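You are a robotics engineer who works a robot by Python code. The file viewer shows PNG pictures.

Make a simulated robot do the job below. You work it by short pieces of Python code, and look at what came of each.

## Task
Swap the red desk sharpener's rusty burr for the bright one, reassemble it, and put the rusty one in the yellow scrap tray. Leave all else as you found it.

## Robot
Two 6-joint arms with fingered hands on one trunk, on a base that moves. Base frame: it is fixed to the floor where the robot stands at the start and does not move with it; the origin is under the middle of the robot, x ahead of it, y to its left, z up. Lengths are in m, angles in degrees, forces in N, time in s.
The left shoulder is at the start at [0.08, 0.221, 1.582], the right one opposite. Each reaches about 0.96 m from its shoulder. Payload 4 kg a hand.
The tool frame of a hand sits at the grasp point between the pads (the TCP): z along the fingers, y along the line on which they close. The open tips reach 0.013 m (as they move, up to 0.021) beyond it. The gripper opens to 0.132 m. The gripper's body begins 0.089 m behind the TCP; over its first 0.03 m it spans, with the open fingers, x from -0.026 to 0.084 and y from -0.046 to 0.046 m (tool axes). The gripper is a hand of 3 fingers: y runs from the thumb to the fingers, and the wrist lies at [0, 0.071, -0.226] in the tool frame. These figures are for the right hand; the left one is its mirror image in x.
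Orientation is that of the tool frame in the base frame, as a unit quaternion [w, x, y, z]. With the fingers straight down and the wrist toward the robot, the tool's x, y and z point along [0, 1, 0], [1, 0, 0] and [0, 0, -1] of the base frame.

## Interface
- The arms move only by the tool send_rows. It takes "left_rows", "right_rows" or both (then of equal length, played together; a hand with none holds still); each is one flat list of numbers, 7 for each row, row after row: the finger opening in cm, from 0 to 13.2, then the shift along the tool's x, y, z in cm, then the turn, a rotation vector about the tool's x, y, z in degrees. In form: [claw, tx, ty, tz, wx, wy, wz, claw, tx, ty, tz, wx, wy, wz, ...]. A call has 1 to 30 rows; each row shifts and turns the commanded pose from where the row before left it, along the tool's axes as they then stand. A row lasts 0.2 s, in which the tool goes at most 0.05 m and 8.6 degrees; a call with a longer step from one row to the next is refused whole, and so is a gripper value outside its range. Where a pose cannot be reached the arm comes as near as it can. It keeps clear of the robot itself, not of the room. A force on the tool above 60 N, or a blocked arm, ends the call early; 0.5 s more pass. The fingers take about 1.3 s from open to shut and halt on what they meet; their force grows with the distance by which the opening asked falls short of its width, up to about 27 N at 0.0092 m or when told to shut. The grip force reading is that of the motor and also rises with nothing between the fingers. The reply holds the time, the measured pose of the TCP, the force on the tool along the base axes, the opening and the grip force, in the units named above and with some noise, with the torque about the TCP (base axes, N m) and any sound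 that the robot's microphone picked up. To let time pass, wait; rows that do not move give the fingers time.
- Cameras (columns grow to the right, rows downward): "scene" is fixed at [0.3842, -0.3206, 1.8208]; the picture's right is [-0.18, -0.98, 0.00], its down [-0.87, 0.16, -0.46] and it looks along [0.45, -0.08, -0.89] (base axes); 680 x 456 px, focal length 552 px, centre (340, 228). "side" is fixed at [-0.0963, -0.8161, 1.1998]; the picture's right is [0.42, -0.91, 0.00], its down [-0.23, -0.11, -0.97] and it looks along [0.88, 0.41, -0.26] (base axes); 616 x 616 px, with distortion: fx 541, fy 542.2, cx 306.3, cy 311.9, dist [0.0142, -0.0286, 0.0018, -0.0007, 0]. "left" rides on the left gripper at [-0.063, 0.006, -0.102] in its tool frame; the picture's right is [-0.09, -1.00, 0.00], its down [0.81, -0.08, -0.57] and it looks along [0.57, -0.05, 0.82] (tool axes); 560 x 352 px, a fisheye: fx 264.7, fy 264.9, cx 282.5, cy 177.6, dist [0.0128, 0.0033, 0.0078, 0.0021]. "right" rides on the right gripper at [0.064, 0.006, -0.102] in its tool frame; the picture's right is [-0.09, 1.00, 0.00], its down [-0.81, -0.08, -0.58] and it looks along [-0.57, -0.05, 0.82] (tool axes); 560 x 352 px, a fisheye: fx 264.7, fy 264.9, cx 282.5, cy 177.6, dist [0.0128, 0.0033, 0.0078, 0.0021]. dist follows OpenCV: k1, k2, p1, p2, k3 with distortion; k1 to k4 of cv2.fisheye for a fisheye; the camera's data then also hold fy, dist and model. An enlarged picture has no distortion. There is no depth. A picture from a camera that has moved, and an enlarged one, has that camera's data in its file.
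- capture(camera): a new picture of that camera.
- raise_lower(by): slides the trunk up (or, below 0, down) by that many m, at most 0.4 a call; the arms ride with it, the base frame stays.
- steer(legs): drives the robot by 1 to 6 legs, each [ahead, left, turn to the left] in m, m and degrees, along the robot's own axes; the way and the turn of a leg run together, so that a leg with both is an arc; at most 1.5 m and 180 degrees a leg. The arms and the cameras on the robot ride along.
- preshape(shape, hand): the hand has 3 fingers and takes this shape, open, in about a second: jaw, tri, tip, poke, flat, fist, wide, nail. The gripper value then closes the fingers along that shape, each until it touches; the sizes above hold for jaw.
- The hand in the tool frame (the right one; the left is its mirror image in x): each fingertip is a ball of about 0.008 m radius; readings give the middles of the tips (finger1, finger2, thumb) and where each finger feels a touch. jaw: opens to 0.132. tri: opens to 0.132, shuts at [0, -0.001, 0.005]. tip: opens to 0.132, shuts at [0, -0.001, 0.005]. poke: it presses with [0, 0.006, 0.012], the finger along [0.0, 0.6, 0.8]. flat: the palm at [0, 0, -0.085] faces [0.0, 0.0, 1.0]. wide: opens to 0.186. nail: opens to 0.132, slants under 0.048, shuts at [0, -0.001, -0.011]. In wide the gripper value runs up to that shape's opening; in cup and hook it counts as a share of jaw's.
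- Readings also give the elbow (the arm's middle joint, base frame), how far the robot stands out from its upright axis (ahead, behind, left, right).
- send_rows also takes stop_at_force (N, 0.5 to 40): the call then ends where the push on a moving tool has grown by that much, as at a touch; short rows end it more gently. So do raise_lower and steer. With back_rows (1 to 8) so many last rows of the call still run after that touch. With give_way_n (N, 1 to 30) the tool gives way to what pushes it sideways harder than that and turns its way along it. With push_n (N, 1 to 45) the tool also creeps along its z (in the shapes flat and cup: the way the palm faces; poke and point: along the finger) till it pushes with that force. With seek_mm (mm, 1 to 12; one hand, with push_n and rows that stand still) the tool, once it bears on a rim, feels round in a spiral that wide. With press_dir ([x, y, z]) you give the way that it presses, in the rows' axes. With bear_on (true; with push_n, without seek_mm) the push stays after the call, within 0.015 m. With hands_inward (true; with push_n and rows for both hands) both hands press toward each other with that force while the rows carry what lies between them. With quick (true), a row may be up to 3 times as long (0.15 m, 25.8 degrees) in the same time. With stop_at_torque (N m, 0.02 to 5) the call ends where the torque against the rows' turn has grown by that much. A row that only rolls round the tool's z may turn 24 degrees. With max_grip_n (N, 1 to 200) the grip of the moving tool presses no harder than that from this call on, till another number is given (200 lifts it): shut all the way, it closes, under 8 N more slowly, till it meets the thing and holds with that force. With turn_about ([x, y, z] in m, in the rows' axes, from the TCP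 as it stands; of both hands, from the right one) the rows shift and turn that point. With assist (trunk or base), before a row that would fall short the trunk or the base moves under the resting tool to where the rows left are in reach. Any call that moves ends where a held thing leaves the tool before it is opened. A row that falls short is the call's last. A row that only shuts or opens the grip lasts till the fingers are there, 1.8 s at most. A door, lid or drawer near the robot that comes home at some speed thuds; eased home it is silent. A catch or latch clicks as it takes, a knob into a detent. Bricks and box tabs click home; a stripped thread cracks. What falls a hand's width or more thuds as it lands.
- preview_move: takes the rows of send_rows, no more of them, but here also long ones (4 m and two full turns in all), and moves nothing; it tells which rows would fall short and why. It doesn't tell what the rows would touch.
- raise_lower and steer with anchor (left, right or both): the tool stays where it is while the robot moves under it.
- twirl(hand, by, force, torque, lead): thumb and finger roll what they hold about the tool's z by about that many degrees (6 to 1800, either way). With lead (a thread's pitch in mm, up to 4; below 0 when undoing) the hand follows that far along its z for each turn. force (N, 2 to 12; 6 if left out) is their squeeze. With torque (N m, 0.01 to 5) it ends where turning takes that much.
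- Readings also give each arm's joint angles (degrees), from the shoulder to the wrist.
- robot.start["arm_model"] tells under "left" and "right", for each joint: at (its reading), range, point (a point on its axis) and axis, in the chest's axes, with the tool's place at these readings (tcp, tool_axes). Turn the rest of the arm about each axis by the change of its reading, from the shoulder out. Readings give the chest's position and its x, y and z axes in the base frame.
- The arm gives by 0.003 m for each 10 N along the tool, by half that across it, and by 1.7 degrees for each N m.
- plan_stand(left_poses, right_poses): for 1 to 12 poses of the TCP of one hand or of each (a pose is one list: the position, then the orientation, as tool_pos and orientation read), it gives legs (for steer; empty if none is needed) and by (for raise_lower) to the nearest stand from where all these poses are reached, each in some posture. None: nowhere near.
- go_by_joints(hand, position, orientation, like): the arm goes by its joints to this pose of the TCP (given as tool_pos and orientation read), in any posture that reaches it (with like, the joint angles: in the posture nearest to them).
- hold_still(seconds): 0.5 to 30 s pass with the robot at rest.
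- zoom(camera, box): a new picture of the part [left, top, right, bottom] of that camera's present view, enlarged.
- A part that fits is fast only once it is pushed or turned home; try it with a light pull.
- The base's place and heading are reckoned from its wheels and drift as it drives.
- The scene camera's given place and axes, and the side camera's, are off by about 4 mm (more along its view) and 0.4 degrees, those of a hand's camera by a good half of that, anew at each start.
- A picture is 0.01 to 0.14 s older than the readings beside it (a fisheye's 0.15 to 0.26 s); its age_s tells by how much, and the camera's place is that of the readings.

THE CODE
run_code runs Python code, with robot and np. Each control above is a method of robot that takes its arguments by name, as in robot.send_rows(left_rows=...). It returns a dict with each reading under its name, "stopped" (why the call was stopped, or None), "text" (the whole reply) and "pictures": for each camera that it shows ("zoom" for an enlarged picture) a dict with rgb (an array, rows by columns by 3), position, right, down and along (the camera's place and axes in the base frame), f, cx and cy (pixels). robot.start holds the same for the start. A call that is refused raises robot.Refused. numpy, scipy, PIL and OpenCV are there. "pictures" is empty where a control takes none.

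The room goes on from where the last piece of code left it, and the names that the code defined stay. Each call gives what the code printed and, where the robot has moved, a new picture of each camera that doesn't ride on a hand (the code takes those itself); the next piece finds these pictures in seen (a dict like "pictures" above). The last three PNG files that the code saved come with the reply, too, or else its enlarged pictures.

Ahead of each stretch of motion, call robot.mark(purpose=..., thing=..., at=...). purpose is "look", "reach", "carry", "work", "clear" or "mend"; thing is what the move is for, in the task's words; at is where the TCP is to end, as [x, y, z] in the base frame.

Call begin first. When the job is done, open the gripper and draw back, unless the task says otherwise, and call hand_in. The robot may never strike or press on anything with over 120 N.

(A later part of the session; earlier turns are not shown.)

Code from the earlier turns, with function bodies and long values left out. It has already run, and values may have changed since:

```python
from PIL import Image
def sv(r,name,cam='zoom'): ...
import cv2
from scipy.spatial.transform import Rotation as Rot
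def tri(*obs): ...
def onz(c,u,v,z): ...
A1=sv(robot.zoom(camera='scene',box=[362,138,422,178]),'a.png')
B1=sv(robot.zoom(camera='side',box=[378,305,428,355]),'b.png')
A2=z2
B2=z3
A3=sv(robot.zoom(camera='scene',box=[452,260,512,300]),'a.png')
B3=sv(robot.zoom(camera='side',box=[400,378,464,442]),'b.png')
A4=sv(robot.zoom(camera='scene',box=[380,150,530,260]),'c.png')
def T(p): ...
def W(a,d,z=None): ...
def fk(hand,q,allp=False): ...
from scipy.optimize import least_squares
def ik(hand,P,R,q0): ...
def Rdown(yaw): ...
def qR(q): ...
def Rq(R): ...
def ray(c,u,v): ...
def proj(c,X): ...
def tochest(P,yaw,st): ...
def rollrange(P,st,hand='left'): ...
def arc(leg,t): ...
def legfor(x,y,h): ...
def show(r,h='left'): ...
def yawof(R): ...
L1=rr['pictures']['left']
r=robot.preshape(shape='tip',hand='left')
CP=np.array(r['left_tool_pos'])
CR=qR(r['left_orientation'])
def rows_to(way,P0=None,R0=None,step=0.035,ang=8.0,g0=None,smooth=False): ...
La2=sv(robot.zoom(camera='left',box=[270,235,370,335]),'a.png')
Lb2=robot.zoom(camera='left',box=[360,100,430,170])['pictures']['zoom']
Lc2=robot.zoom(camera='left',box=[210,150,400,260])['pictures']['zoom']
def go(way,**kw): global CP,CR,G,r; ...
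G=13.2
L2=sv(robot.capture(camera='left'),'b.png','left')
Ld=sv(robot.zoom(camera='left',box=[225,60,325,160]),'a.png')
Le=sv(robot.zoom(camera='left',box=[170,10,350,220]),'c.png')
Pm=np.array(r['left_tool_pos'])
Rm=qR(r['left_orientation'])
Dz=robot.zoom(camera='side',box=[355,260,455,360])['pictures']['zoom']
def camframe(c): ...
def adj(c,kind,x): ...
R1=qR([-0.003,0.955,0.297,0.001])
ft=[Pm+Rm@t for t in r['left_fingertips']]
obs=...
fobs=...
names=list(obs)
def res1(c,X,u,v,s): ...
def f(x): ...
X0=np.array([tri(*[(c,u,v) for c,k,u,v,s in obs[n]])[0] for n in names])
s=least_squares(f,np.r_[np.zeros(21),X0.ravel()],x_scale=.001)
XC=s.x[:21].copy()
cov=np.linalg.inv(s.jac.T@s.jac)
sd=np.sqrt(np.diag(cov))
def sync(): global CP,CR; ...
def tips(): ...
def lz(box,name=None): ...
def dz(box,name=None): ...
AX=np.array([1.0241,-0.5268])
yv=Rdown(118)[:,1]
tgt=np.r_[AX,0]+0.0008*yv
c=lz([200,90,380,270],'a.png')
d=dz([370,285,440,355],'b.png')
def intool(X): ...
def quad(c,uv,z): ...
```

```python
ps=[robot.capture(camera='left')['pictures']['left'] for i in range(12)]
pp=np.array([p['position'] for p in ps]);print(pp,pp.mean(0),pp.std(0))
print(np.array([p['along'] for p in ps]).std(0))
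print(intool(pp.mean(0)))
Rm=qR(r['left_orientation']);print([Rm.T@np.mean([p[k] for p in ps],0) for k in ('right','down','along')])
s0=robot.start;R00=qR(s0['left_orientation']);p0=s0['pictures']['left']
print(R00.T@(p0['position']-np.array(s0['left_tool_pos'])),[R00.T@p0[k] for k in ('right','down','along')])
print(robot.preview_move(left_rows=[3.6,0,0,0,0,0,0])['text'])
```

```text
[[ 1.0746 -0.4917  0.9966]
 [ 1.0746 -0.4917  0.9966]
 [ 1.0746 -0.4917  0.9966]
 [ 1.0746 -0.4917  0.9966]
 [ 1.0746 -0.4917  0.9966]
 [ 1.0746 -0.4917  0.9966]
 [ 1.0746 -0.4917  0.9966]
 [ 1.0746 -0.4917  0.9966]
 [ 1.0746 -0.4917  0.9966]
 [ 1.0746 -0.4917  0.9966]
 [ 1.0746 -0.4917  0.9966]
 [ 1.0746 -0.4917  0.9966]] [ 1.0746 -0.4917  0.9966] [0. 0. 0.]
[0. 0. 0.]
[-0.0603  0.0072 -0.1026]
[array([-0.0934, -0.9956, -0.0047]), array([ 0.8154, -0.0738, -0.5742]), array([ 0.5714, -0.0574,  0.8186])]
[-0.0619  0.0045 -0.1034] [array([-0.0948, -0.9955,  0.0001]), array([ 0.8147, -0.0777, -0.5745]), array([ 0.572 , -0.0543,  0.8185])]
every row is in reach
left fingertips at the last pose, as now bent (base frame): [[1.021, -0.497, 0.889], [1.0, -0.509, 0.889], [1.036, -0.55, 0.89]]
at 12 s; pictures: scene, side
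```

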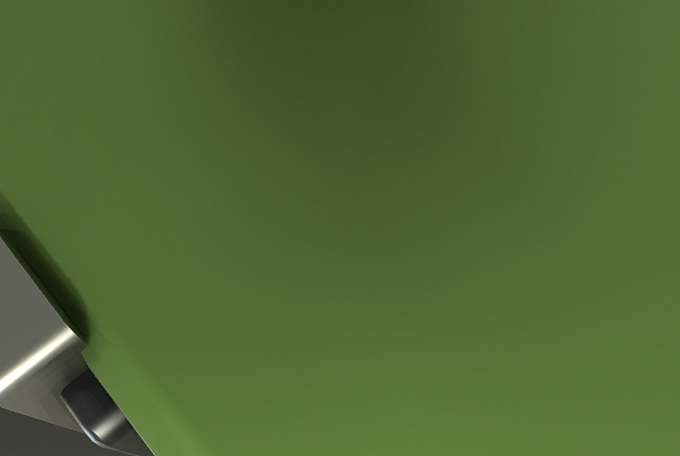

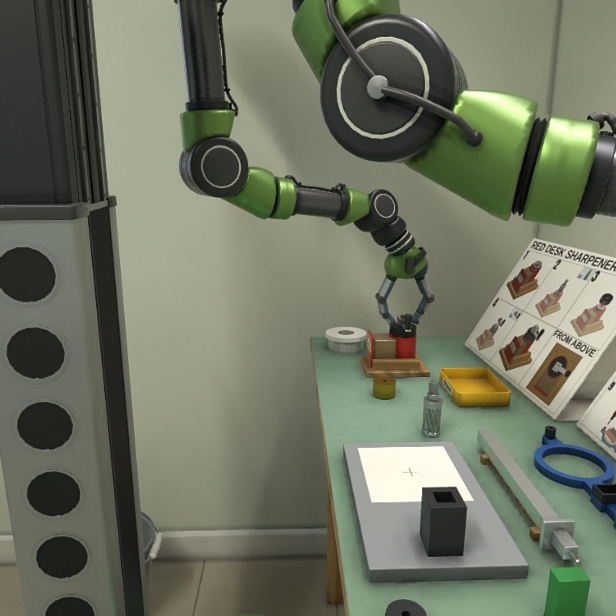

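```python
MS=[]
for p,Rt in ((p0,R00),(L1,R1),(L2,qR([0,0,0,1]) if False else Ld['Rt']),(ps[0],Rm)):
    MS.append(Rt.T@np.array([p['right'],p['down'],p['along']]).T)
print(np.array(MS)[:,:,2])
MC=Rot.from_matrix(np.array(MS)).mean().as_matrix();mt=np.array([-0.0632,0.006,-0.1022])
def pose_of(p):
    Rc=Rot.from_matrix(np.array([p['right'],p['down'],p['along']]).T).as_matrix();Rt=Rc@MC.T
    return p['position']-Rt@mt,Rt
def pose(): return pose_of(robot.capture(camera='left')['pictures']['left'])
P2,R2=pose_of(L2);P3,R3=pose();print(P2,yawof(R2),P3,yawof(R3),R3[:,2])
Lf=robot.zoom(camera='left',box=[200,90,380,270])['pictures']['zoom'];Lf['Rt']=R3;Lf['k']=None
Df=robot.zoom(camera='side',box=[370,285,440,355])['pictures']['zoom']
obs['h1'].append((Lf,'L',314,313,.2));obs['h2'].append((Lf,'L',333,199,.2));obs['h3'].append((Lf,'L',186,189,.2));obs['h4'].append((Lf,'L',180,303,.2))
obs['knob'].append((Lf,'L',224,527,.5))
t2=[P2+R2@t for t in ([-.012,.0305,.005],[.012,.0305,.005],[0,-.0317,.004])]
t3=[P3+R3@t for t in ([-.012,.0256,.005],[.012,.0256,.005],[0,-.0267,.004])]
fobs=[(t2[0],Le,'L',194,356,.7),(t2[1],Le,'L',199.5,453.5,.7),(t2[2],Le,'L',480,433,.7),(t2[1],Dz,'D',228,231,.7),(t2[2],Dz,'D',399,222,.7),
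      (t3[0],Lf,'L',86,141,.7),(t3[1],Lf,'L',91,263,.7),(t3[2],Lf,'L',409,232,.7),(t3[1],Df,'D',194,326,.7),(t3[2],Df,'D',399,312,.7)]
s=least_squares(f,np.r_[np.zeros(21),X0.ravel()],x_scale=.001)
XC=s.x[:21].copy();print('L',XC[:3],np.degrees(XC[3:6]),'D',XC[6:9],np.degrees(XC[9:12]),'S',XC[12:15],np.degrees(XC[15:18]),XC[18:21],'cost',s.cost)
LM={n:s.x[21+3*i:24+3*i] for i,n in enumerate(names)}
for n in names: print(n,LM[n])
hub=np.mean([LM[k] for k in ('h1','h2','h3','h4')],0);print('hub',hub,'in tool',R3.T@(hub-P3))
print(np.round(s.fun,1))
```

```text
[[ 0.572  -0.0543  0.8185]
 [ 0.5716 -0.0541  0.8188]
 [ 0.5716 -0.0538  0.8187]
 [ 0.5714 -0.0574  0.8186]]
[ 1.0269 -0.5273  0.9462] 115.80538255515137 [ 1.0219 -0.5263  0.8941] 118.2332799802389 [ 0.0018  0.0056 -1.    ]
L [-0.0005 -0.0008  0.0036] [0.2921 0.5471 0.2261] D [ 0.0178 -0.0017 -0.003 ] [-0.3902 -0.5204  0.6129] S [ 0.0144  0.004  -0.0045] [-0.0949  0.0207  0.3417] [-0.      0.     -0.0007] cost 57.30711595447586
h1 [ 1.0177 -0.5419  0.8974]
h2 [ 1.0366 -0.5316  0.8982]
h3 [ 1.0263 -0.5125  0.8982]
h4 [ 1.0072 -0.5226  0.8972]
sq [ 1.0224 -0.5269  0.9009]
knob [ 0.9826 -0.5476  0.915 ]
b3 [ 1.0303 -0.4289  0.7923]
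b4 [ 1.0919 -0.5444  0.7958]
gold [ 0.8644 -0.5392  0.8109]
burr [ 0.7451 -0.6561  0.8727]
tipL [ 0.9796 -0.5558  0.8836]
hub [ 1.0219 -0.5271  0.8978] in tool [ 0.0004 -0.0007 -0.0036]
[-0.4  1.7 -0.5  0.  -0.9 -0.3  0.4 -1.4  0.2  1.9  0.7 -0.1 -1.8 -0.1
  0.7 -1.4  1.6  1.6 -0.1 -0.5  1.6  0.1  0.3 -1.6 -2.3 -2.4  1.6  1.
  0.9 -0.2 -0.  -0.5 -1.9 -1.4  0.6  0.4  0.6 -0.5 -0.8 -0.5  0.3 -0.5
  0.2  0.9 -0.7  0.3 -0.   1.4  0.5  1.  -0.6 -0.6  1.3  0.3 -0.1  0.
 -0.   0.  -0.   0.  -1.4 -0.6  0.8 -0.1  0.8  0.  -0.   0.2 -0.2  0.4
  0.3 -0.1 -0.8 -0.4  0.4  0.3 -0.9 -0.7 -1.9 -0.7 -1.6  0.6  3.5 -0.2
 -0.8  1.3  0.8  0.9 -0.5 -0.5 -0.3  1.5  0.9  0.7  0.   0.8 -0.8 -0.3
 -0.2 -0.3  1.2  1.3  2.4  1.   1.5 -0.1 -0.2 -1.  -1.3  1.5  1.2  0.3
 -0.4 -0.2  0.1  0.9  0.6 -1.   0.3 -0.1  0.  -0.9]
at 12 s; pictures: 066_zoom.png, 067_zoom.png
```

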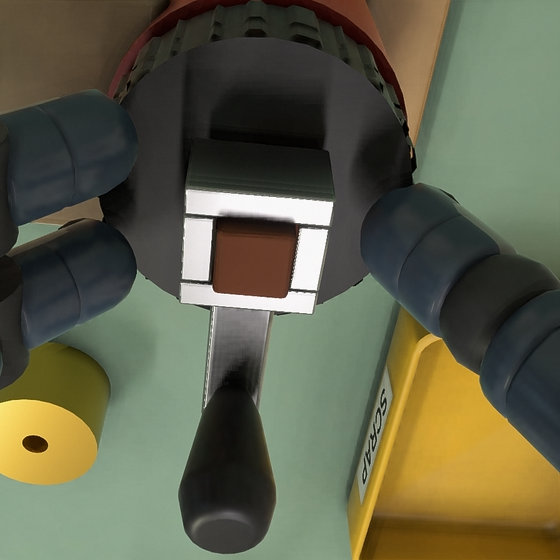

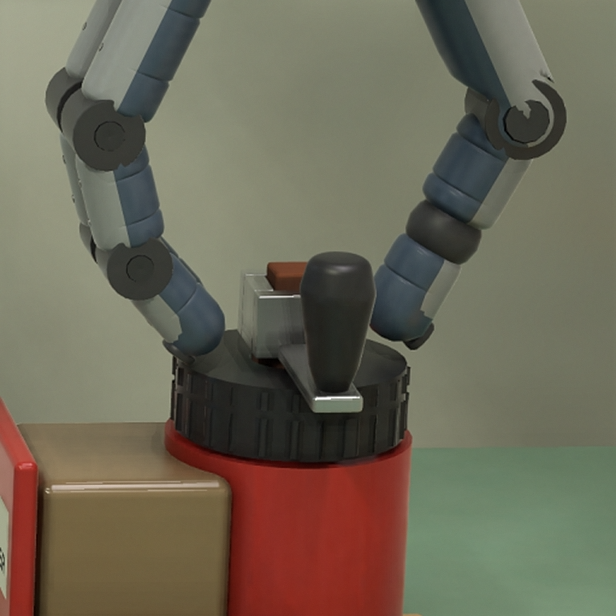

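```python
NV=3
for c_ in (La2,Lb2,Lc2): c_['k']=0
for c_ in (Ld,Le): c_['k']=1
Lf['k']=2
obs['h3'].append((Df,'D',241,274,.3));obs['h4'].append((Df,'D',259,295,.3))
fk_=[1]*5+[2]*5
def f(x):
    n0=18+3*NV;out=[];X=x[n0:].reshape(-1,3)
    for n,Xi in zip(names,X):
        for c,k,u,v,s in obs[n]: out+=list(res1(adj(c,k,x),Xi,u,v,s))
    for (Xi,c,k,u,v,s),kk in zip(fobs,fk_): out+=list(res1(adj(c,k,x),Xi+x[18+3*kk:21+3*kk],u,v,s))
    out+=list(x[0:3]/.003)+list(x[3:6]/.004)+list(x[6:9]/.012)+list(x[9:12]/.007)+list(x[12:15]/.012)+list(x[15:18]/.007)+list((x[6:9]-x[12:15])/.006)+list(x[18:n0]/.001)
    return np.array(out)
s=least_squares(f,np.r_[np.zeros(18+3*NV),X0.ravel()],x_scale=.001)
n0=18+3*NV;XC=s.x[:n0].copy();print('L',XC[:3],np.degrees(XC[3:6]),'D',XC[6:9],np.degrees(XC[9:12]),'S',XC[12:15],np.degrees(XC[15:18]),XC[18:n0],'cost',s.cost)
LM={n:s.x[n0+3*i:n0+3+3*i] for i,n in enumerate(names)}
for n in names: print(n,LM[n])
hub=np.mean([LM[k] for k in ('h1','h2','h3','h4')],0);print('hub',hub,'in tool',R3.T@(hub-P3-XC[24:27]))
print(np.round(s.fun,1))
```

```text
L [-0.0018 -0.0016 -0.001 ] [-0.0456 -0.0026  0.2913] D [ 0.0117 -0.0032  0.0002] [-0.0481 -0.3457  0.5198] S [ 0.0085 -0.0004 -0.0002] [ 0.2627 -0.1197  0.3154] [-0.0003 -0.0002 -0.0003 -0.0006 -0.0007  0.0004  0.0007  0.0009 -0.0002] cost 26.285619582916933
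h1 [ 1.0175 -0.5426  0.8966]
h2 [ 1.037 -0.532  0.897]
h3 [ 1.0262 -0.5123  0.897 ]
h4 [ 1.0069 -0.5224  0.8969]
sq [ 1.0222 -0.5272  0.9001]
knob [ 0.9815 -0.5482  0.9151]
b3 [ 1.0315 -0.4265  0.7914]
b4 [ 1.0947 -0.5445  0.7921]
gold [ 0.8631 -0.5383  0.8104]
burr [ 0.7427 -0.656   0.8725]
tipL [ 0.9792 -0.5558  0.8829]
hub [ 1.0219 -0.5273  0.8969] in tool [ 0.0016 -0.0013 -0.0029]
[-1.   0.4 -1.1 -0.1  0.1 -0.4  0.4 -0.3 -0.2  0.3 -0.2 -0.5 -1.3 -0.1
  0.5  0.2  1.2  0.1  0.5 -0.3  0.8  1.1  0.4  0.8 -0.8 -0.7 -0.5 -1.8
  0.6 -0.2  0.4 -0.5  0.2 -0.3 -0.8  0.2 -0.3  0.6  0.4  0.1  0.5 -0.2
 -0.2 -0.2 -0.3 -1.1  0.8  1.3  0.   0.4  0.8  1.3  0.5  0.8  0.6  0.4
 -0.5 -0.3 -0.5 -0.1 -0.   0.  -0.2  0.  -1.3 -0.3  0.5 -0.2  1.   0.2
 -0.1 -0.2 -0.1  0.1 -0.  -0.2 -0.3 -0.   0.3  0.1 -0.4 -0.1 -0.7 -0.3
 -0.4  0.1  1.6 -0.5  0.1  1.1  1.2  0.2  0.5 -0.1  0.6  1.  -0.9  0.5
 -0.2  0.4 -1.6 -1.2 -0.6 -0.5 -0.3 -0.2 -0.   1.3  1.  -0.3  0.  -0.1
 -0.9  1.3  0.7 -0.  -0.   0.7 -0.3  0.8  0.5 -0.5  0.1 -0.3 -0.2 -0.3
 -0.6 -0.7  0.4  0.7  0.9 -0.2]
at 12 s; pictures: none, as the robot has not moved
```

```python
XC=XC[:18].copy()
def raw(rows,**kw):
    global r,G
    r=robot.send_rows(left_rows=[float(v) for row in rows for v in row],**kw);G=rows[-1][0]
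    show(r)
    extra={k:v for k,v in r.items() if k not in robot.start and k!='pictures'}
    if extra: print(extra)
    return r
F0=np.array(r['left_contact_force'])
raw([[3.0,0.16,-0.06,-0.06,0,0,0],[0.0,0,0,0,0,0,0],[0.0,0,0,0,0,0,0],[0.0,0,0,0,0,0,0]],max_grip_n=22)
print(r['left_fingertips']);P4,R4=pose();print(P4,yawof(R4))
c=lz([200,90,380,270],'a.png');d=dz([355,285,445,385],'b.png')
```

```text
t 13.7 stop None | pos [ 1.0223 -0.5274  0.8946] yaw 118.2 F [-0.1, -0.2, -0.2] M [0.04, -0.01, -0.02] w 0.02 g 21.6
{'left_mean force': [-0.27, -0.02, 0.04], 'left_touch': [[-0.0115, 0.012, 0.0052], [0.011, 0.0116, 0.0038], [0.0012, -0.0103, 0.0031]], 'right_mean force': [0.23, 0.0, -0.09], "left joints allow a turn about the tool's z of": [140.0, -10.0]}
[[-0.0119, 0.0171, 0.0043], [0.0117, 0.0181, 0.0052], [-0.0004, -0.0166, 0.0031]]
[ 1.0214 -0.5269  0.8947] 118.2417992574831
at 14 s; pictures: scene, side, a.png, b.png
```

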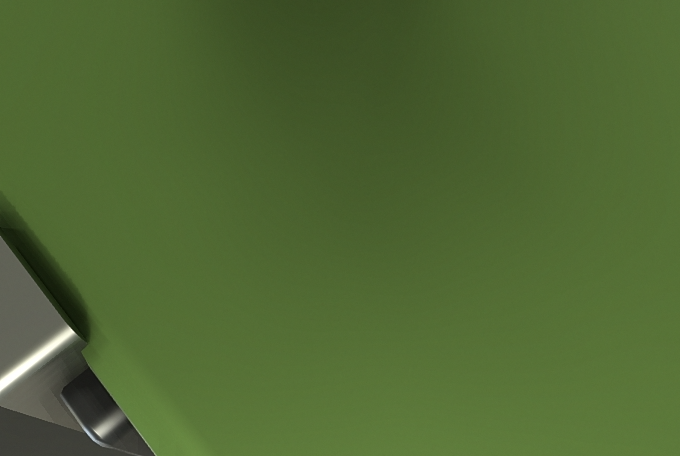

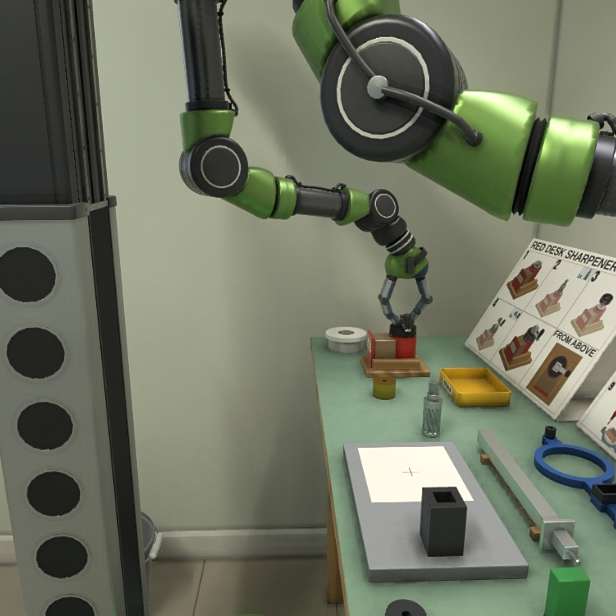

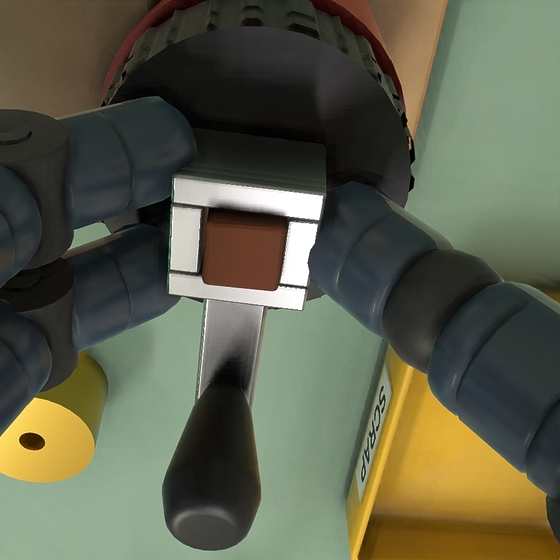

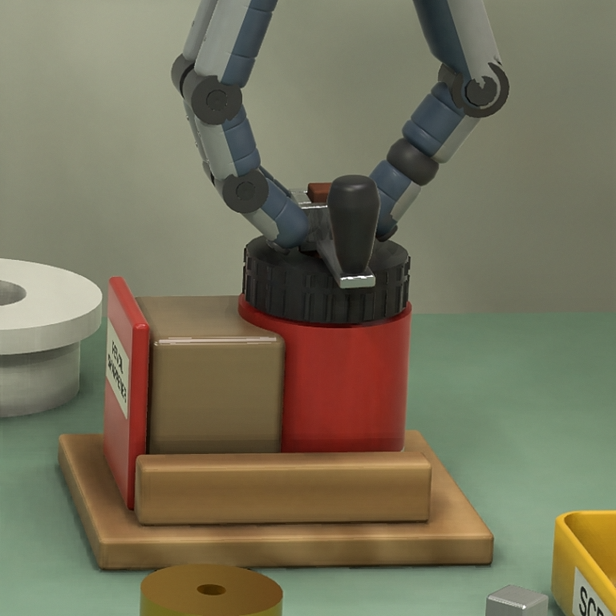

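```python
REF_crank_L=c;REF_D=d;Image.fromarray(c['rgb']).save('ref_crank.png');Image.fromarray(d['rgb']).save('ref_side.png')
PCR=(P4+np.array(r['left_tool_pos']))/2
robot.mark(purpose='work',thing='crank of the red desk sharpener',at=[1.022,-0.527,0.93])
up=R4.T@np.array([0,0,1.])
raw([[0,*(up*0.4),0,0,0]]*2,stop_at_force=30)
c=lz([200,90,380,270],'a.png');d=dz([355,285,445,385],'b.png')
```

```text
t 14.6 stop None | pos [ 1.021  -0.5268  0.9031] yaw 118.2 F [0.1, 0.2, -0.2] M [0.04, 0.0, -0.01] w 0.02 g 22.0
{'left_touch': [[-0.0115, 0.0119, 0.006], [0.0108, 0.0118, 0.0045], [0.0, -0.0096, 0.0041]], "left joints allow a turn about the tool's z of": [130.0, -10.0]}
at 15 s; pictures: scene, side, ref_side.png, a.png, b.png
```

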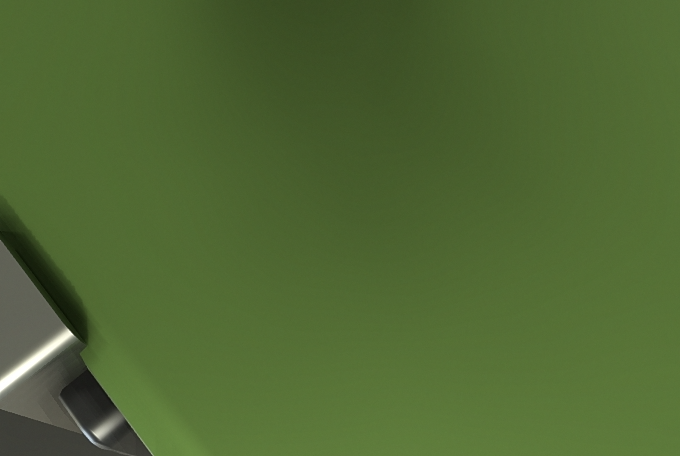

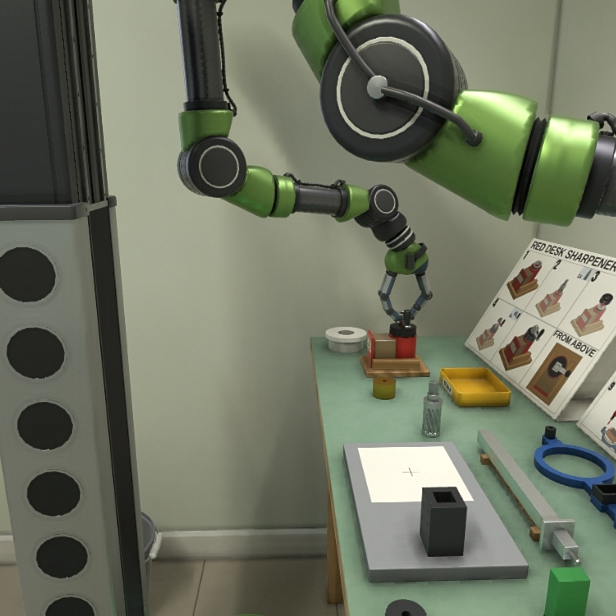

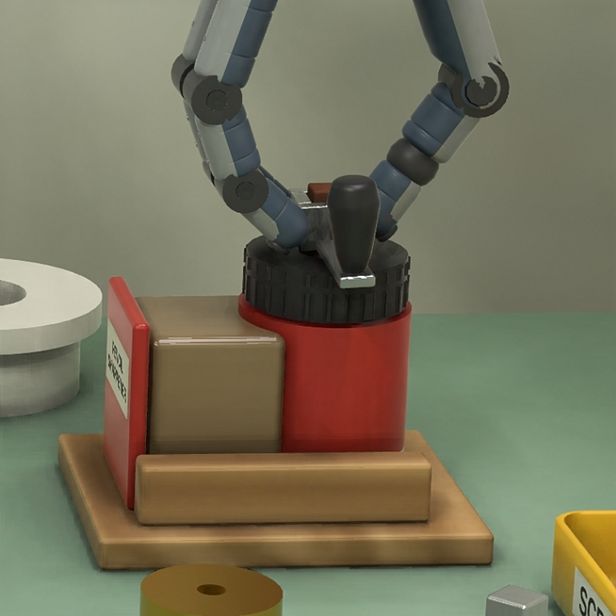

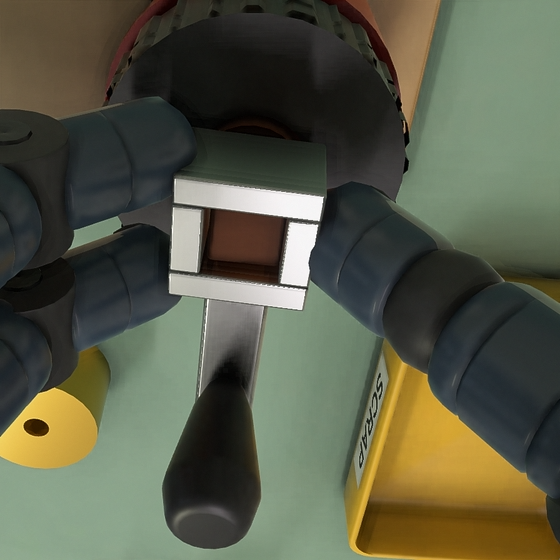

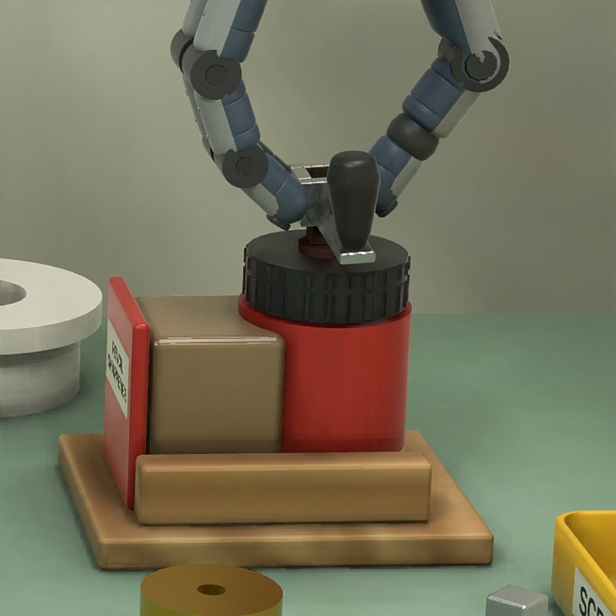

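```python
from scipy.interpolate import PchipInterpolator
OFFW=np.array([0.010,0.006])
def Wn(a,d,z): q=W(a,d)+OFFW;return np.array([q[0],q[1],z])
def est():
    """best estimate of the present TCP pose"""
    P,R=pose()
    return (P+np.array(r['left_tool_pos']))/2, Rot.from_matrix([R,qR(r['left_orientation'])]).mean().as_matrix()
def path(keys,P0,R0,g0,level=True):
    """keys: (row number, pos, yaw change from start, opening)"""
    t=[0]+[k[0] for k in keys];Y=np.array([[*P0,0,g0]]+[[*k[1],k[2],k[3]] for k in keys],float)
    fI=PchipInterpolator(t,Y);rows=[];P=np.array(P0);R=R0;y0=yawof(R0);n=t[-1]
    tilt=Rot.from_matrix(R0@Rdown(y0).T).as_rotvec()
    for i in range(1,n+1):
        v=fI(i);Ri=Rot.from_rotvec(tilt*((1-i/n) if level else 1)).as_matrix()@Rdown(y0+v[3])
        rows.append([float(np.clip(v[4],0,13.2)),*(R.T@(v[:3]-P)*100),*np.degrees(Rot.from_matrix(R.T@Ri).as_rotvec())]);P,R=v[:3],Ri
    a=np.array(rows);print('rows',n,'max step cm',np.linalg.norm(a[:,1:4],axis=1).max().round(2),'max turn',np.linalg.norm(a[:,4:],axis=1).max().round(2))
    return rows
def prev(rows):
    t=robot.preview_move(left_rows=[float(v) for row in rows for v in row])['text'];print(t.split('\n')[0] if t.startswith('every') else t);return t.startswith('every')
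P,R=est();print(P,R[:,2])
KS=Wn(-.11,.285,.794)
rows=path([(2,P+[0,0,.016],0,0),(3,P+[0,0,.025],0,0),(5,[*(P[:2]*.65+KS[:2]*.35),.932],0,0),(8,[*(P[:2]*.05+KS[:2]*.95),.88],0,0),(10,[*KS[:2],.825],0,0),(11,[*KS[:2],.808],0,0)],P,R,0)
if prev(rows):
    robot.mark(purpose='carry',thing='crank of the red desk sharpener',at=KS.tolist())
    raw(rows)
    c=lz([150,30,420,300],'a.png');d=dz([355,285,465,385],'b.png')
```

```text
[ 1.0208 -0.5266  0.9031] [ 0.0004  0.0071 -1.    ]
rows 11 max step cm 4.31 max turn 0.04
left hand would fall short: row 11 (row 11: the arm is stretched; short by 0.018 m and 0.0 degrees; the last pose is in reach with the trunk moved by -0.1 m; with assist the robot looks for a place from which the rows are in reach)
left fingertips at the last pose, as now bent (base frame): [[1.181, -0.539, 0.803], [1.159, -0.549, 0.803], [1.186, -0.574, 0.805]]
at 15 s; pictures: scene, side
```

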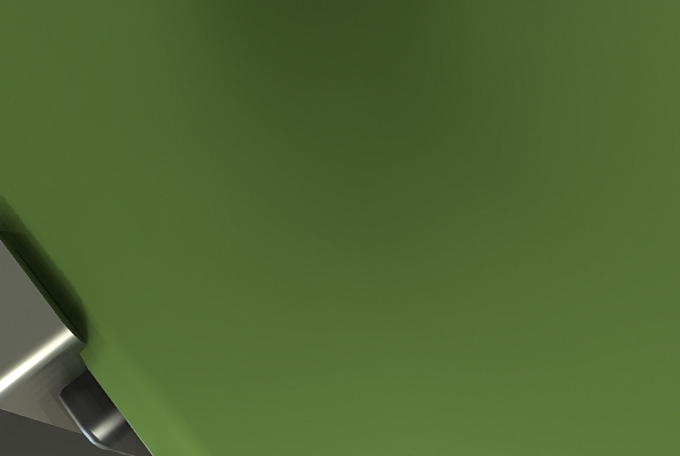

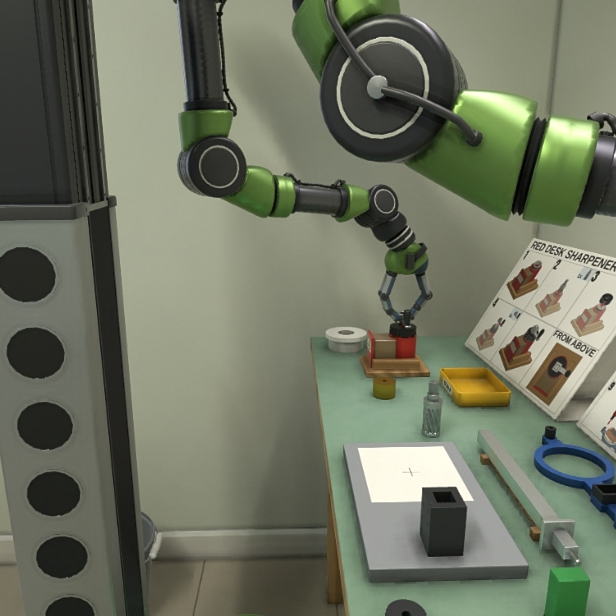

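```python
KS=Wn(-.098,.212,.794)
rows=path([(2,P+[0,0,.016],0,0),(3,P+[0,0,.025],0,0),(5,[*(P[:2]*.6+KS[:2]*.4),.932],0,0),(7,[*(P[:2]*.1+KS[:2]*.9),.915],0,0),(9,[*KS[:2],.85],0,0),(10,[*KS[:2],.822],0,0),(11,[*KS[:2],.808],0,0)],P,R,0)
if prev(rows+[[0,0,0,2.0,0,0,0]]):
    robot.mark(purpose='carry',thing='crank of the red desk sharpener',at=KS.tolist())
    raw(rows)
    c=lz([130,0,440,330],'a.png');d=dz([355,285,465,385],'b.png')
```

```text
rows 11 max step cm 4.05 max turn 0.04
every row is in reach
t 17.4 stop None | pos [ 1.158  -0.4899  0.807 ] yaw 118.2 F [0.3, -1.0, -0.7] M [-0.01, -0.03, -0.04] w 0.02 g 22.1
{'left_touch': [[-0.0108, 0.0123, 0.0051], [0.011, 0.0124, 0.0043], [0.0003, -0.011, 0.0019]], "left joints allow a turn about the tool's z of": [30.0, -20.0]}
at 17 s; pictures: scene, side, a.png, b.png
```

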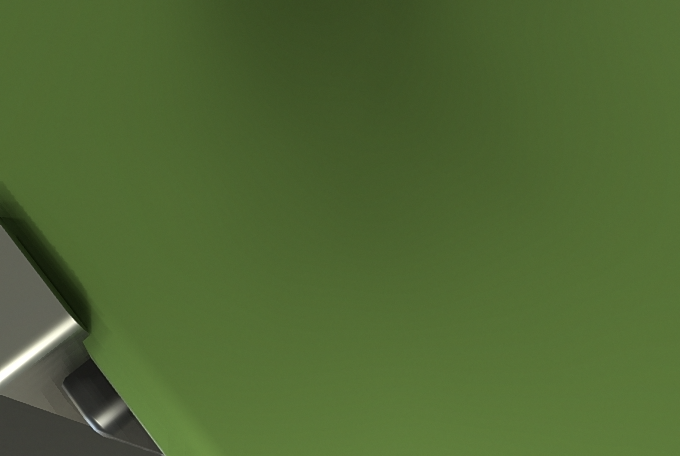

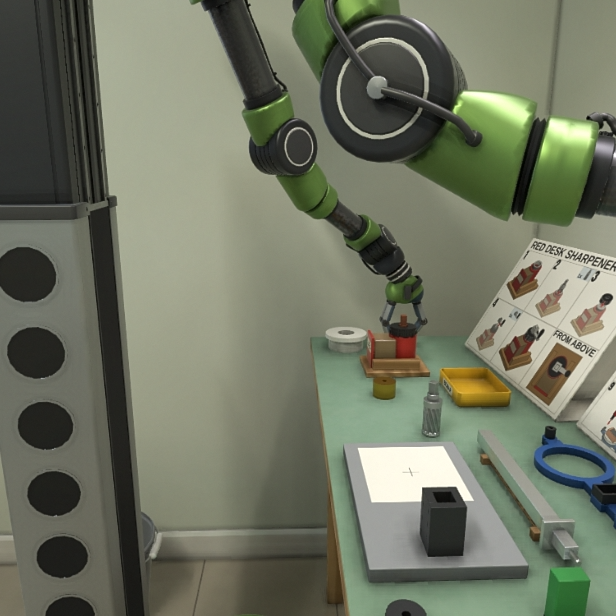

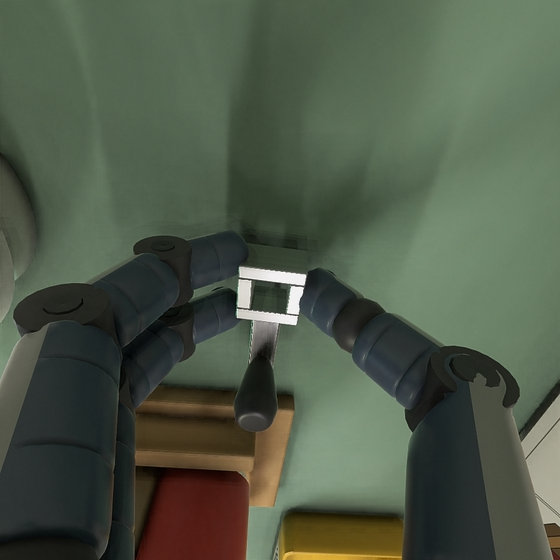

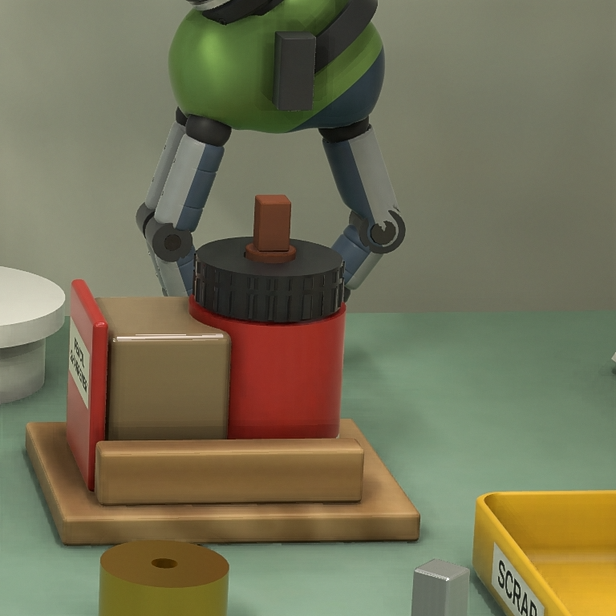

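```python
raw([[0,0,0,.4,0,0,0]]*2+[[0,0,0,.25,0,0,0]]*4,stop_at_force=3)
P,R=est();print(P,r['left_joint angles'],r['trunk travel left (down, up)'])
c=lz([200,90,380,270],'a.png')
```

```text
t 19.3 stop stopped in row 6 (left hand): the force on the tool changed by as much as was asked; the commanded pose now lies on the row's line, as far along as the tool got | pos [ 1.1578 -0.4898  0.7944] yaw 118.2 F [-0.1, 1.4, -0.2] M [0.0, 0.0, 0.0] w 0.0204 g 21.5
{'left_touch': [[-0.0112, 0.0107, 0.004], [0.0106, 0.0123, 0.0046], [0.0004, -0.0115, 0.0028]], "left joints allow a turn about the tool's z of": [10.0, -20.0], 'stopped in row 6 (left hand)': "the force on the tool changed by as much as was asked; the commanded pose now lies on the row's line, as far along as the tool got"}
[ 1.1578 -0.489   0.7942] [32.1, 23.4, 0.0, 30.6, 51.5, -31.0, 101.6] [-0.835, 0.005]
at 19 s; pictures: scene, side, a.png
```

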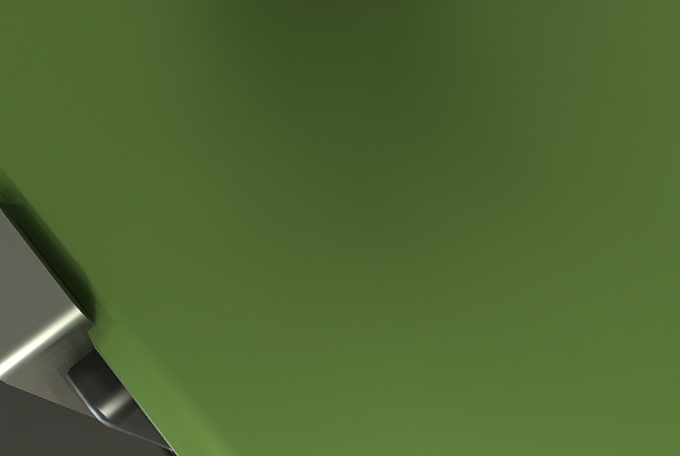

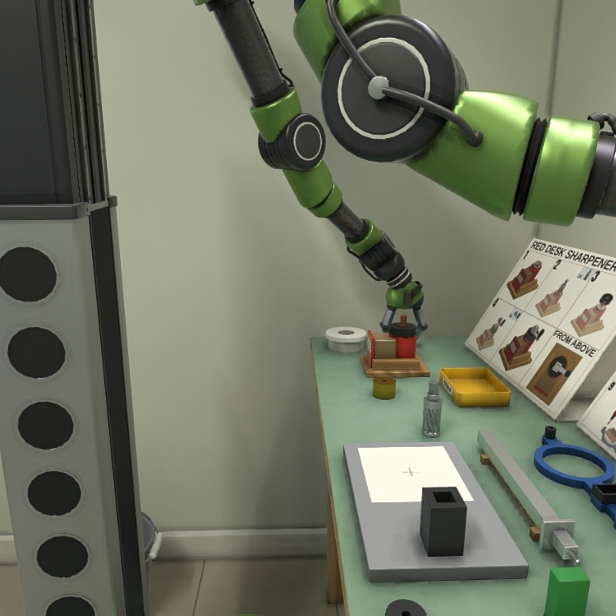

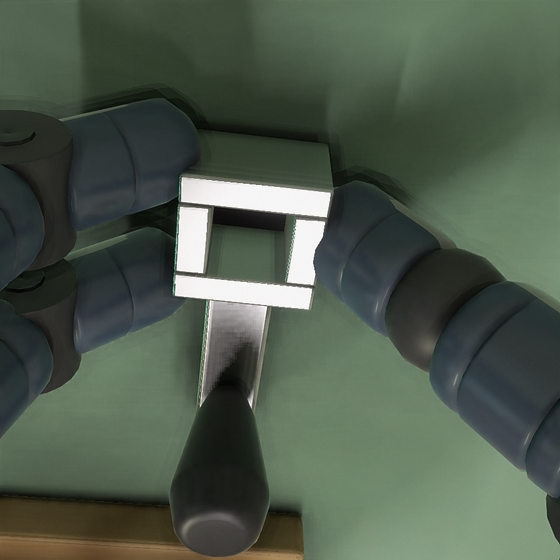

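```python
KP,KR=P.copy(),R.copy()
robot.mark(purpose='clear',thing='crank of the red desk sharpener',at=(P+[0,0,.02]).tolist())
raw([[3.6,0,0,0,0,0,0],[3.8,0,0,-.6,0,0,0]])
c=lz([200,90,380,270],'a.png');KC=c
P,R=est();print(P)
AX=np.array([1.0217,-0.5269])
def pv(keys):
    rows=path(keys,P,R,3.8);return prev(rows)
y0=yawof(R)
for z in (.874,.884):
    print(z)
    pv([(1,P+[0,0,.13],0,5),(2,[*AX,.93],0,7),(3,[*AX,z],0,7),(27,[*AX,z],-325,7)])
st=(0.4962,-0.3211,-55.4,1.5827)
for z in (.874,.90,.92): print(z,rollrange([*AX,z],st))
for p in ([1.12,-.50,.86],[1.10,-.505,.90],[1.09,-.508,.92]): print(p,rollrange(p,st))
```

```text
t 21.8 stop None | pos [ 1.158  -0.4878  0.8005] yaw 118.2 F [0.2, -0.4, -0.4] M [0.0, -0.01, 0.01] w 0.0389 g 0.0
{"left joints allow a turn about the tool's z of": [20.0, -20.0]}
[ 1.1572 -0.488   0.7997]
0.874
rows 27 max step cm 14.1 max turn 26.02
every row is in reach
0.884
rows 27 max step cm 14.1 max turn 26.02
every row is in reach
0.874 -210:X -195:X -180:X -165:X -150:22 -135:44 -120:56 -105:46 -90:36 -75:28 -60:20 -45:14 -30:9 -15:5 0:3 15:3 30:3 45:6 60:10 75:15 90:21 105:29 120:38 135:48 150:58 165:40 180:16 195:X 210:X
0.9 -210:X -195:X -180:X -165:X -150:20 -135:41 -120:52 -105:42 -90:33 -75:24 -60:16 -45:9 -30:4 -15:0 0:X 15:X 30:X 45:1 60:5 75:10 90:17 105:26 120:35 135:44 150:54 165:37 180:15 195:X 210:X
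0.92 -210:X -195:X -180:X -165:X -150:18 -135:39 -120:49 -105:40 -90:30 -75:21 -60:13 -45:6 -30:0 -15:X 0:X 15:X 30:X 45:X 60:1 75:7 90:15 105:23 120:32 135:42 150:51 165:35 180:13 195:X 210:X
[1.12, -0.5, 0.86] -210:X -195:X -180:X -165:X -150:3 -135:30 -120:52 -105:58 -90:48 -75:40 -60:33 -45:27 -30:24 -15:X 0:X 15:X 30:X 45:X 60:X 75:24 90:26 105:31 120:38 135:47 150:56 165:55 180:35 195:9 210:X
[1.1, -0.505, 0.9] -210:X -195:X -180:X -165:X -150:5 -135:29 -120:48 -105:50 -90:40 -75:31 -60:23 -45:16 -30:11 -15:7 0:4 15:3 30:3 45:4 60:7 75:11 90:17 105:24 120:32 135:41 150:50 165:47 180:28 195:4 210:X
[1.09, -0.508, 0.92] -210:X -195:X -180:X -165:X -150:6 -135:28 -120:47 -105:46 -90:37 -75:27 -60:19 -45:12 -30:6 -15:2 0:X 15:X 30:X 45:X 60:2 75:7 90:13 105:21 120:29 135:38 150:48 165:44 180:25 195:2 210:X
at 22 s; pictures: scene, side, a.png
```

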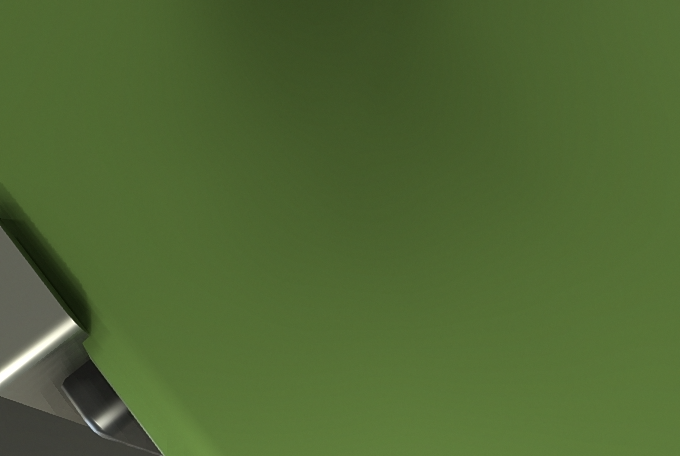

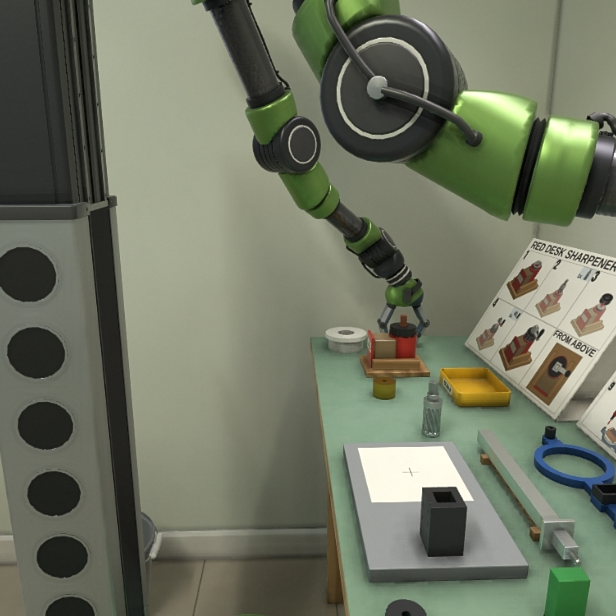

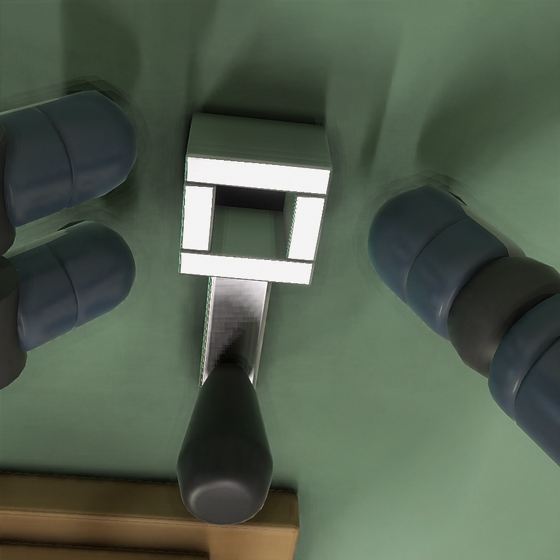

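```python
mid=lambda s,z:[*(P[:2]*(1-s)+AX*s),z]
rows=path([(2,mid(0,.84),-4,4.4),(5,mid(.2,.905),-27,5.8),(8,mid(.6,.928),-52,7),(13,mid(1,.924),-93,7.2),(16,mid(1,.892),-118,7.2),(18,mid(1,.8745),-133,7.0)],P,R,3.8)
if prev(rows):
    robot.mark(purpose='reach',thing='cap of the red desk sharpener',at=[*AX.tolist(),.8745])
    raw(rows)
    P,R=est();print(P,R[:,2],r['left_fingertips'])
    c=lz([140,30,440,310],'a.png');d=dz([355,285,445,385],'b.png')
```

```text
rows 18 max step cm 2.65 max turn 8.83
every row is in reach
Traceback (most recent call last):
  File "code32", line 5, in <module>
    raw(rows)
    ~~~^^^^^^
  File "code26", line 4, in raw
    r=robot.send_rows(left_rows=[float(v) for row in rows for v in row],**kw);G=rows[-1][0]
Refused: row 5 steps farther than a row can; nothing moved
at 22 s; pictures: scene, side
```

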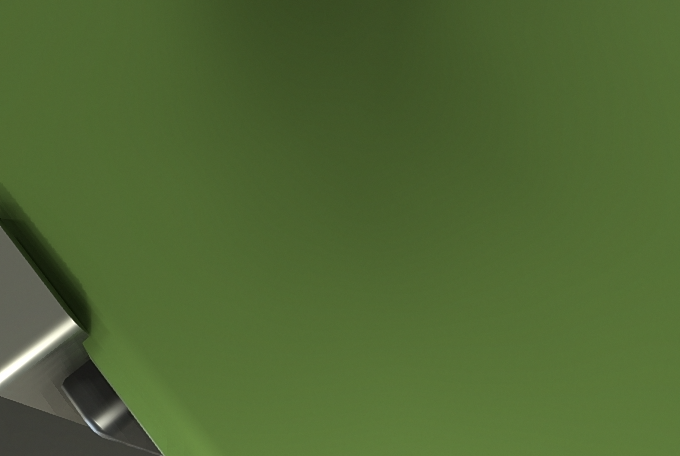

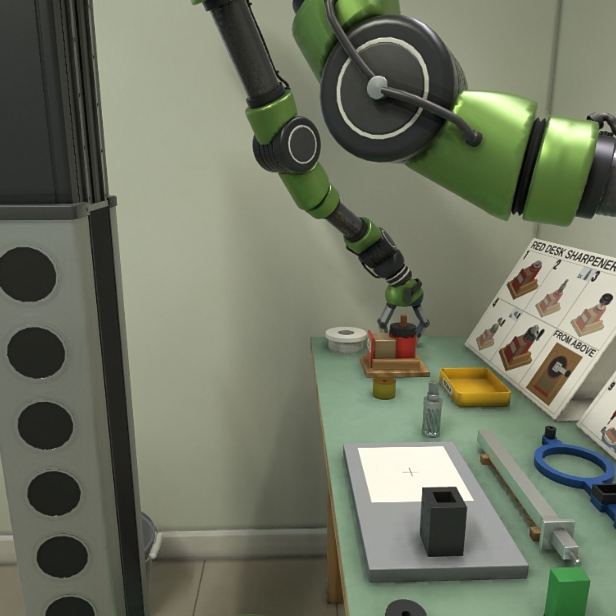

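```python
rows=path([(2,mid(0,.84),-5,4.4),(5,mid(.2,.905),-27,5.8),(8,mid(.6,.928),-51,7),(13,mid(1,.924),-91,7.4),(16,mid(1,.892),-115,7.4),(18,mid(1,.8745),-130,7.2)],P,R,3.8)
if prev(rows):
    robot.mark(purpose='reach',thing='cap of the red desk sharpener',at=[*AX.tolist(),.8745])
    raw(rows)
    P,R=est();print(P,R[:,2],r['left_fingertips'])
    c=lz([140,30,440,310],'a.png');d=dz([355,285,445,385],'b.png')
```

```text
rows 18 max step cm 2.65 max turn 8.3
every row is in reach
t 26.5 stop None | pos [ 1.0215 -0.5279  0.8746] yaw -11.8 F [0.4, -0.6, 0.2] M [-0.03, 0.01, 0.01] w 0.0714 g 0.0
{"left joints allow a turn about the tool's z of": [200.0, -140.0]}
[ 1.0211 -0.5276  0.8749] [-0.0007 -0.0045 -1.    ] [[-0.0122, 0.044, 0.0054], [0.0116, 0.0447, 0.0046], [-0.0005, -0.0448, 0.0036]]
at 27 s; pictures: scene, side, a.png, b.png
```

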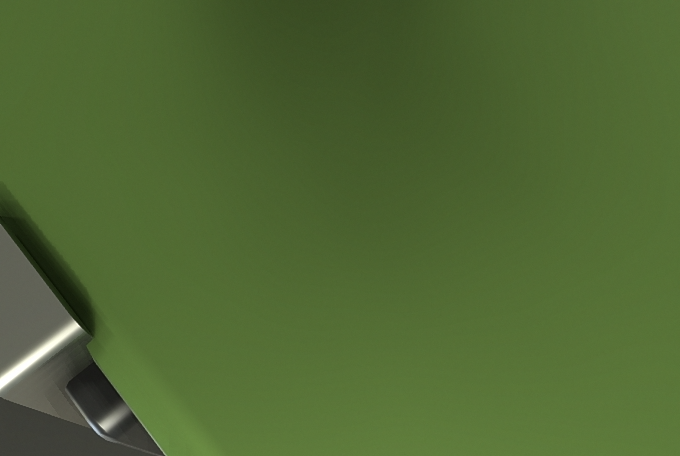

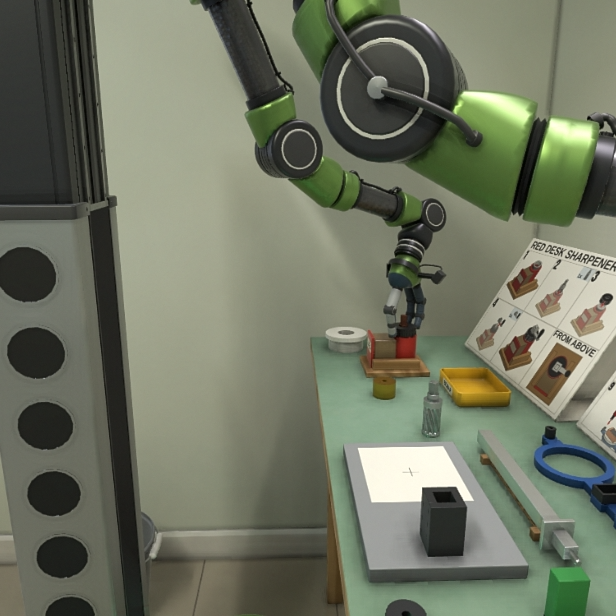

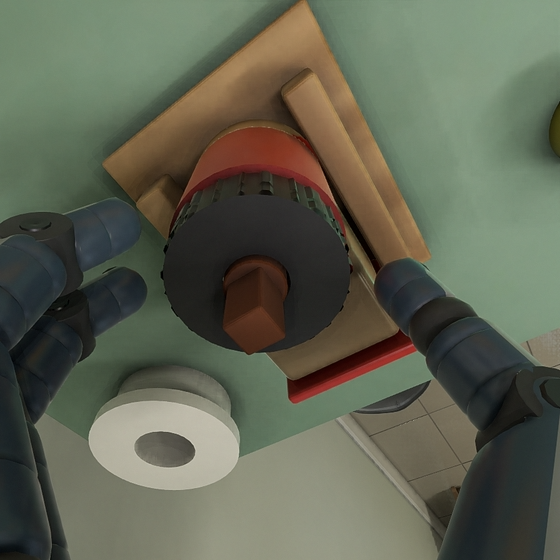

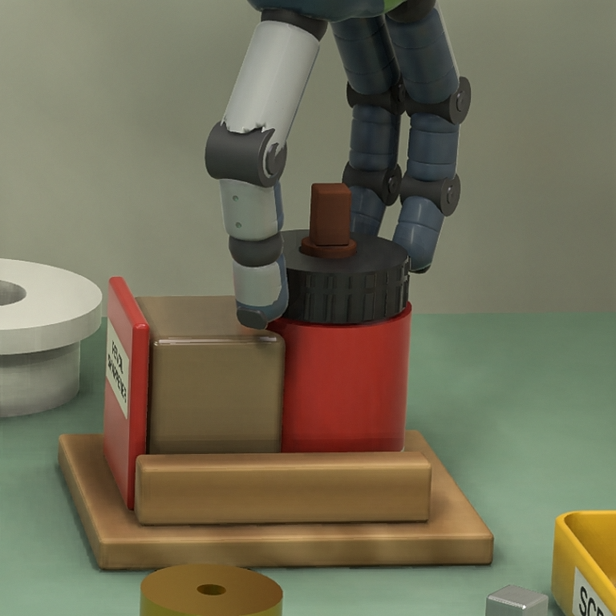

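```python
def lt(box,name=None):
    """enlarged left picture, camera expressed in the tool frame (calibrated)"""
    Pt,Rt=pose()
    c=robot.zoom(camera='left',box=box)['pictures']['zoom']
    if name: Image.fromarray(c['rgb']).save(name)
    Q=Rot.from_rotvec(XC[3:6]).as_matrix();c=dict(c);c['position']=mt+XC[0:3]
    for k in ('right','down','along'): c[k]=Q@Rt.T@c[k]
    c['P']=Pt;c['R']=Rt
    return c
def circ(c,pts,z):
    X=np.array([onz(c,u,v,z) for u,v in pts])[:,:2]
    A=np.c_[2*X,np.ones(len(X))];s=np.linalg.lstsq(A,(X**2).sum(1),rcond=None)[0]
    rad=np.sqrt(s[2]+s[0]**2+s[1]**2);return s[:2],rad,(np.linalg.norm(X-s[:2],axis=1)-rad).std()
def draw(c,circles,name,scale=1.5):
    im=cv2.resize(c['rgb'],None,fx=scale,fy=scale,interpolation=cv2.INTER_CUBIC)
    for (x,y,z,rad) in circles:
        for a in np.arange(0,360,6):
            uv=proj(c,[x+rad*np.cos(np.radians(a)),y+rad*np.sin(np.radians(a)),z])*scale
            cv2.circle(im,(int(round(uv[0])),int(round(uv[1]))),1,(0,255,255),-1)
    Image.fromarray(im).save(name)
c=lt([200,90,370,260],'a.png')
```

```text
at 27 s; pictures: a.png
```

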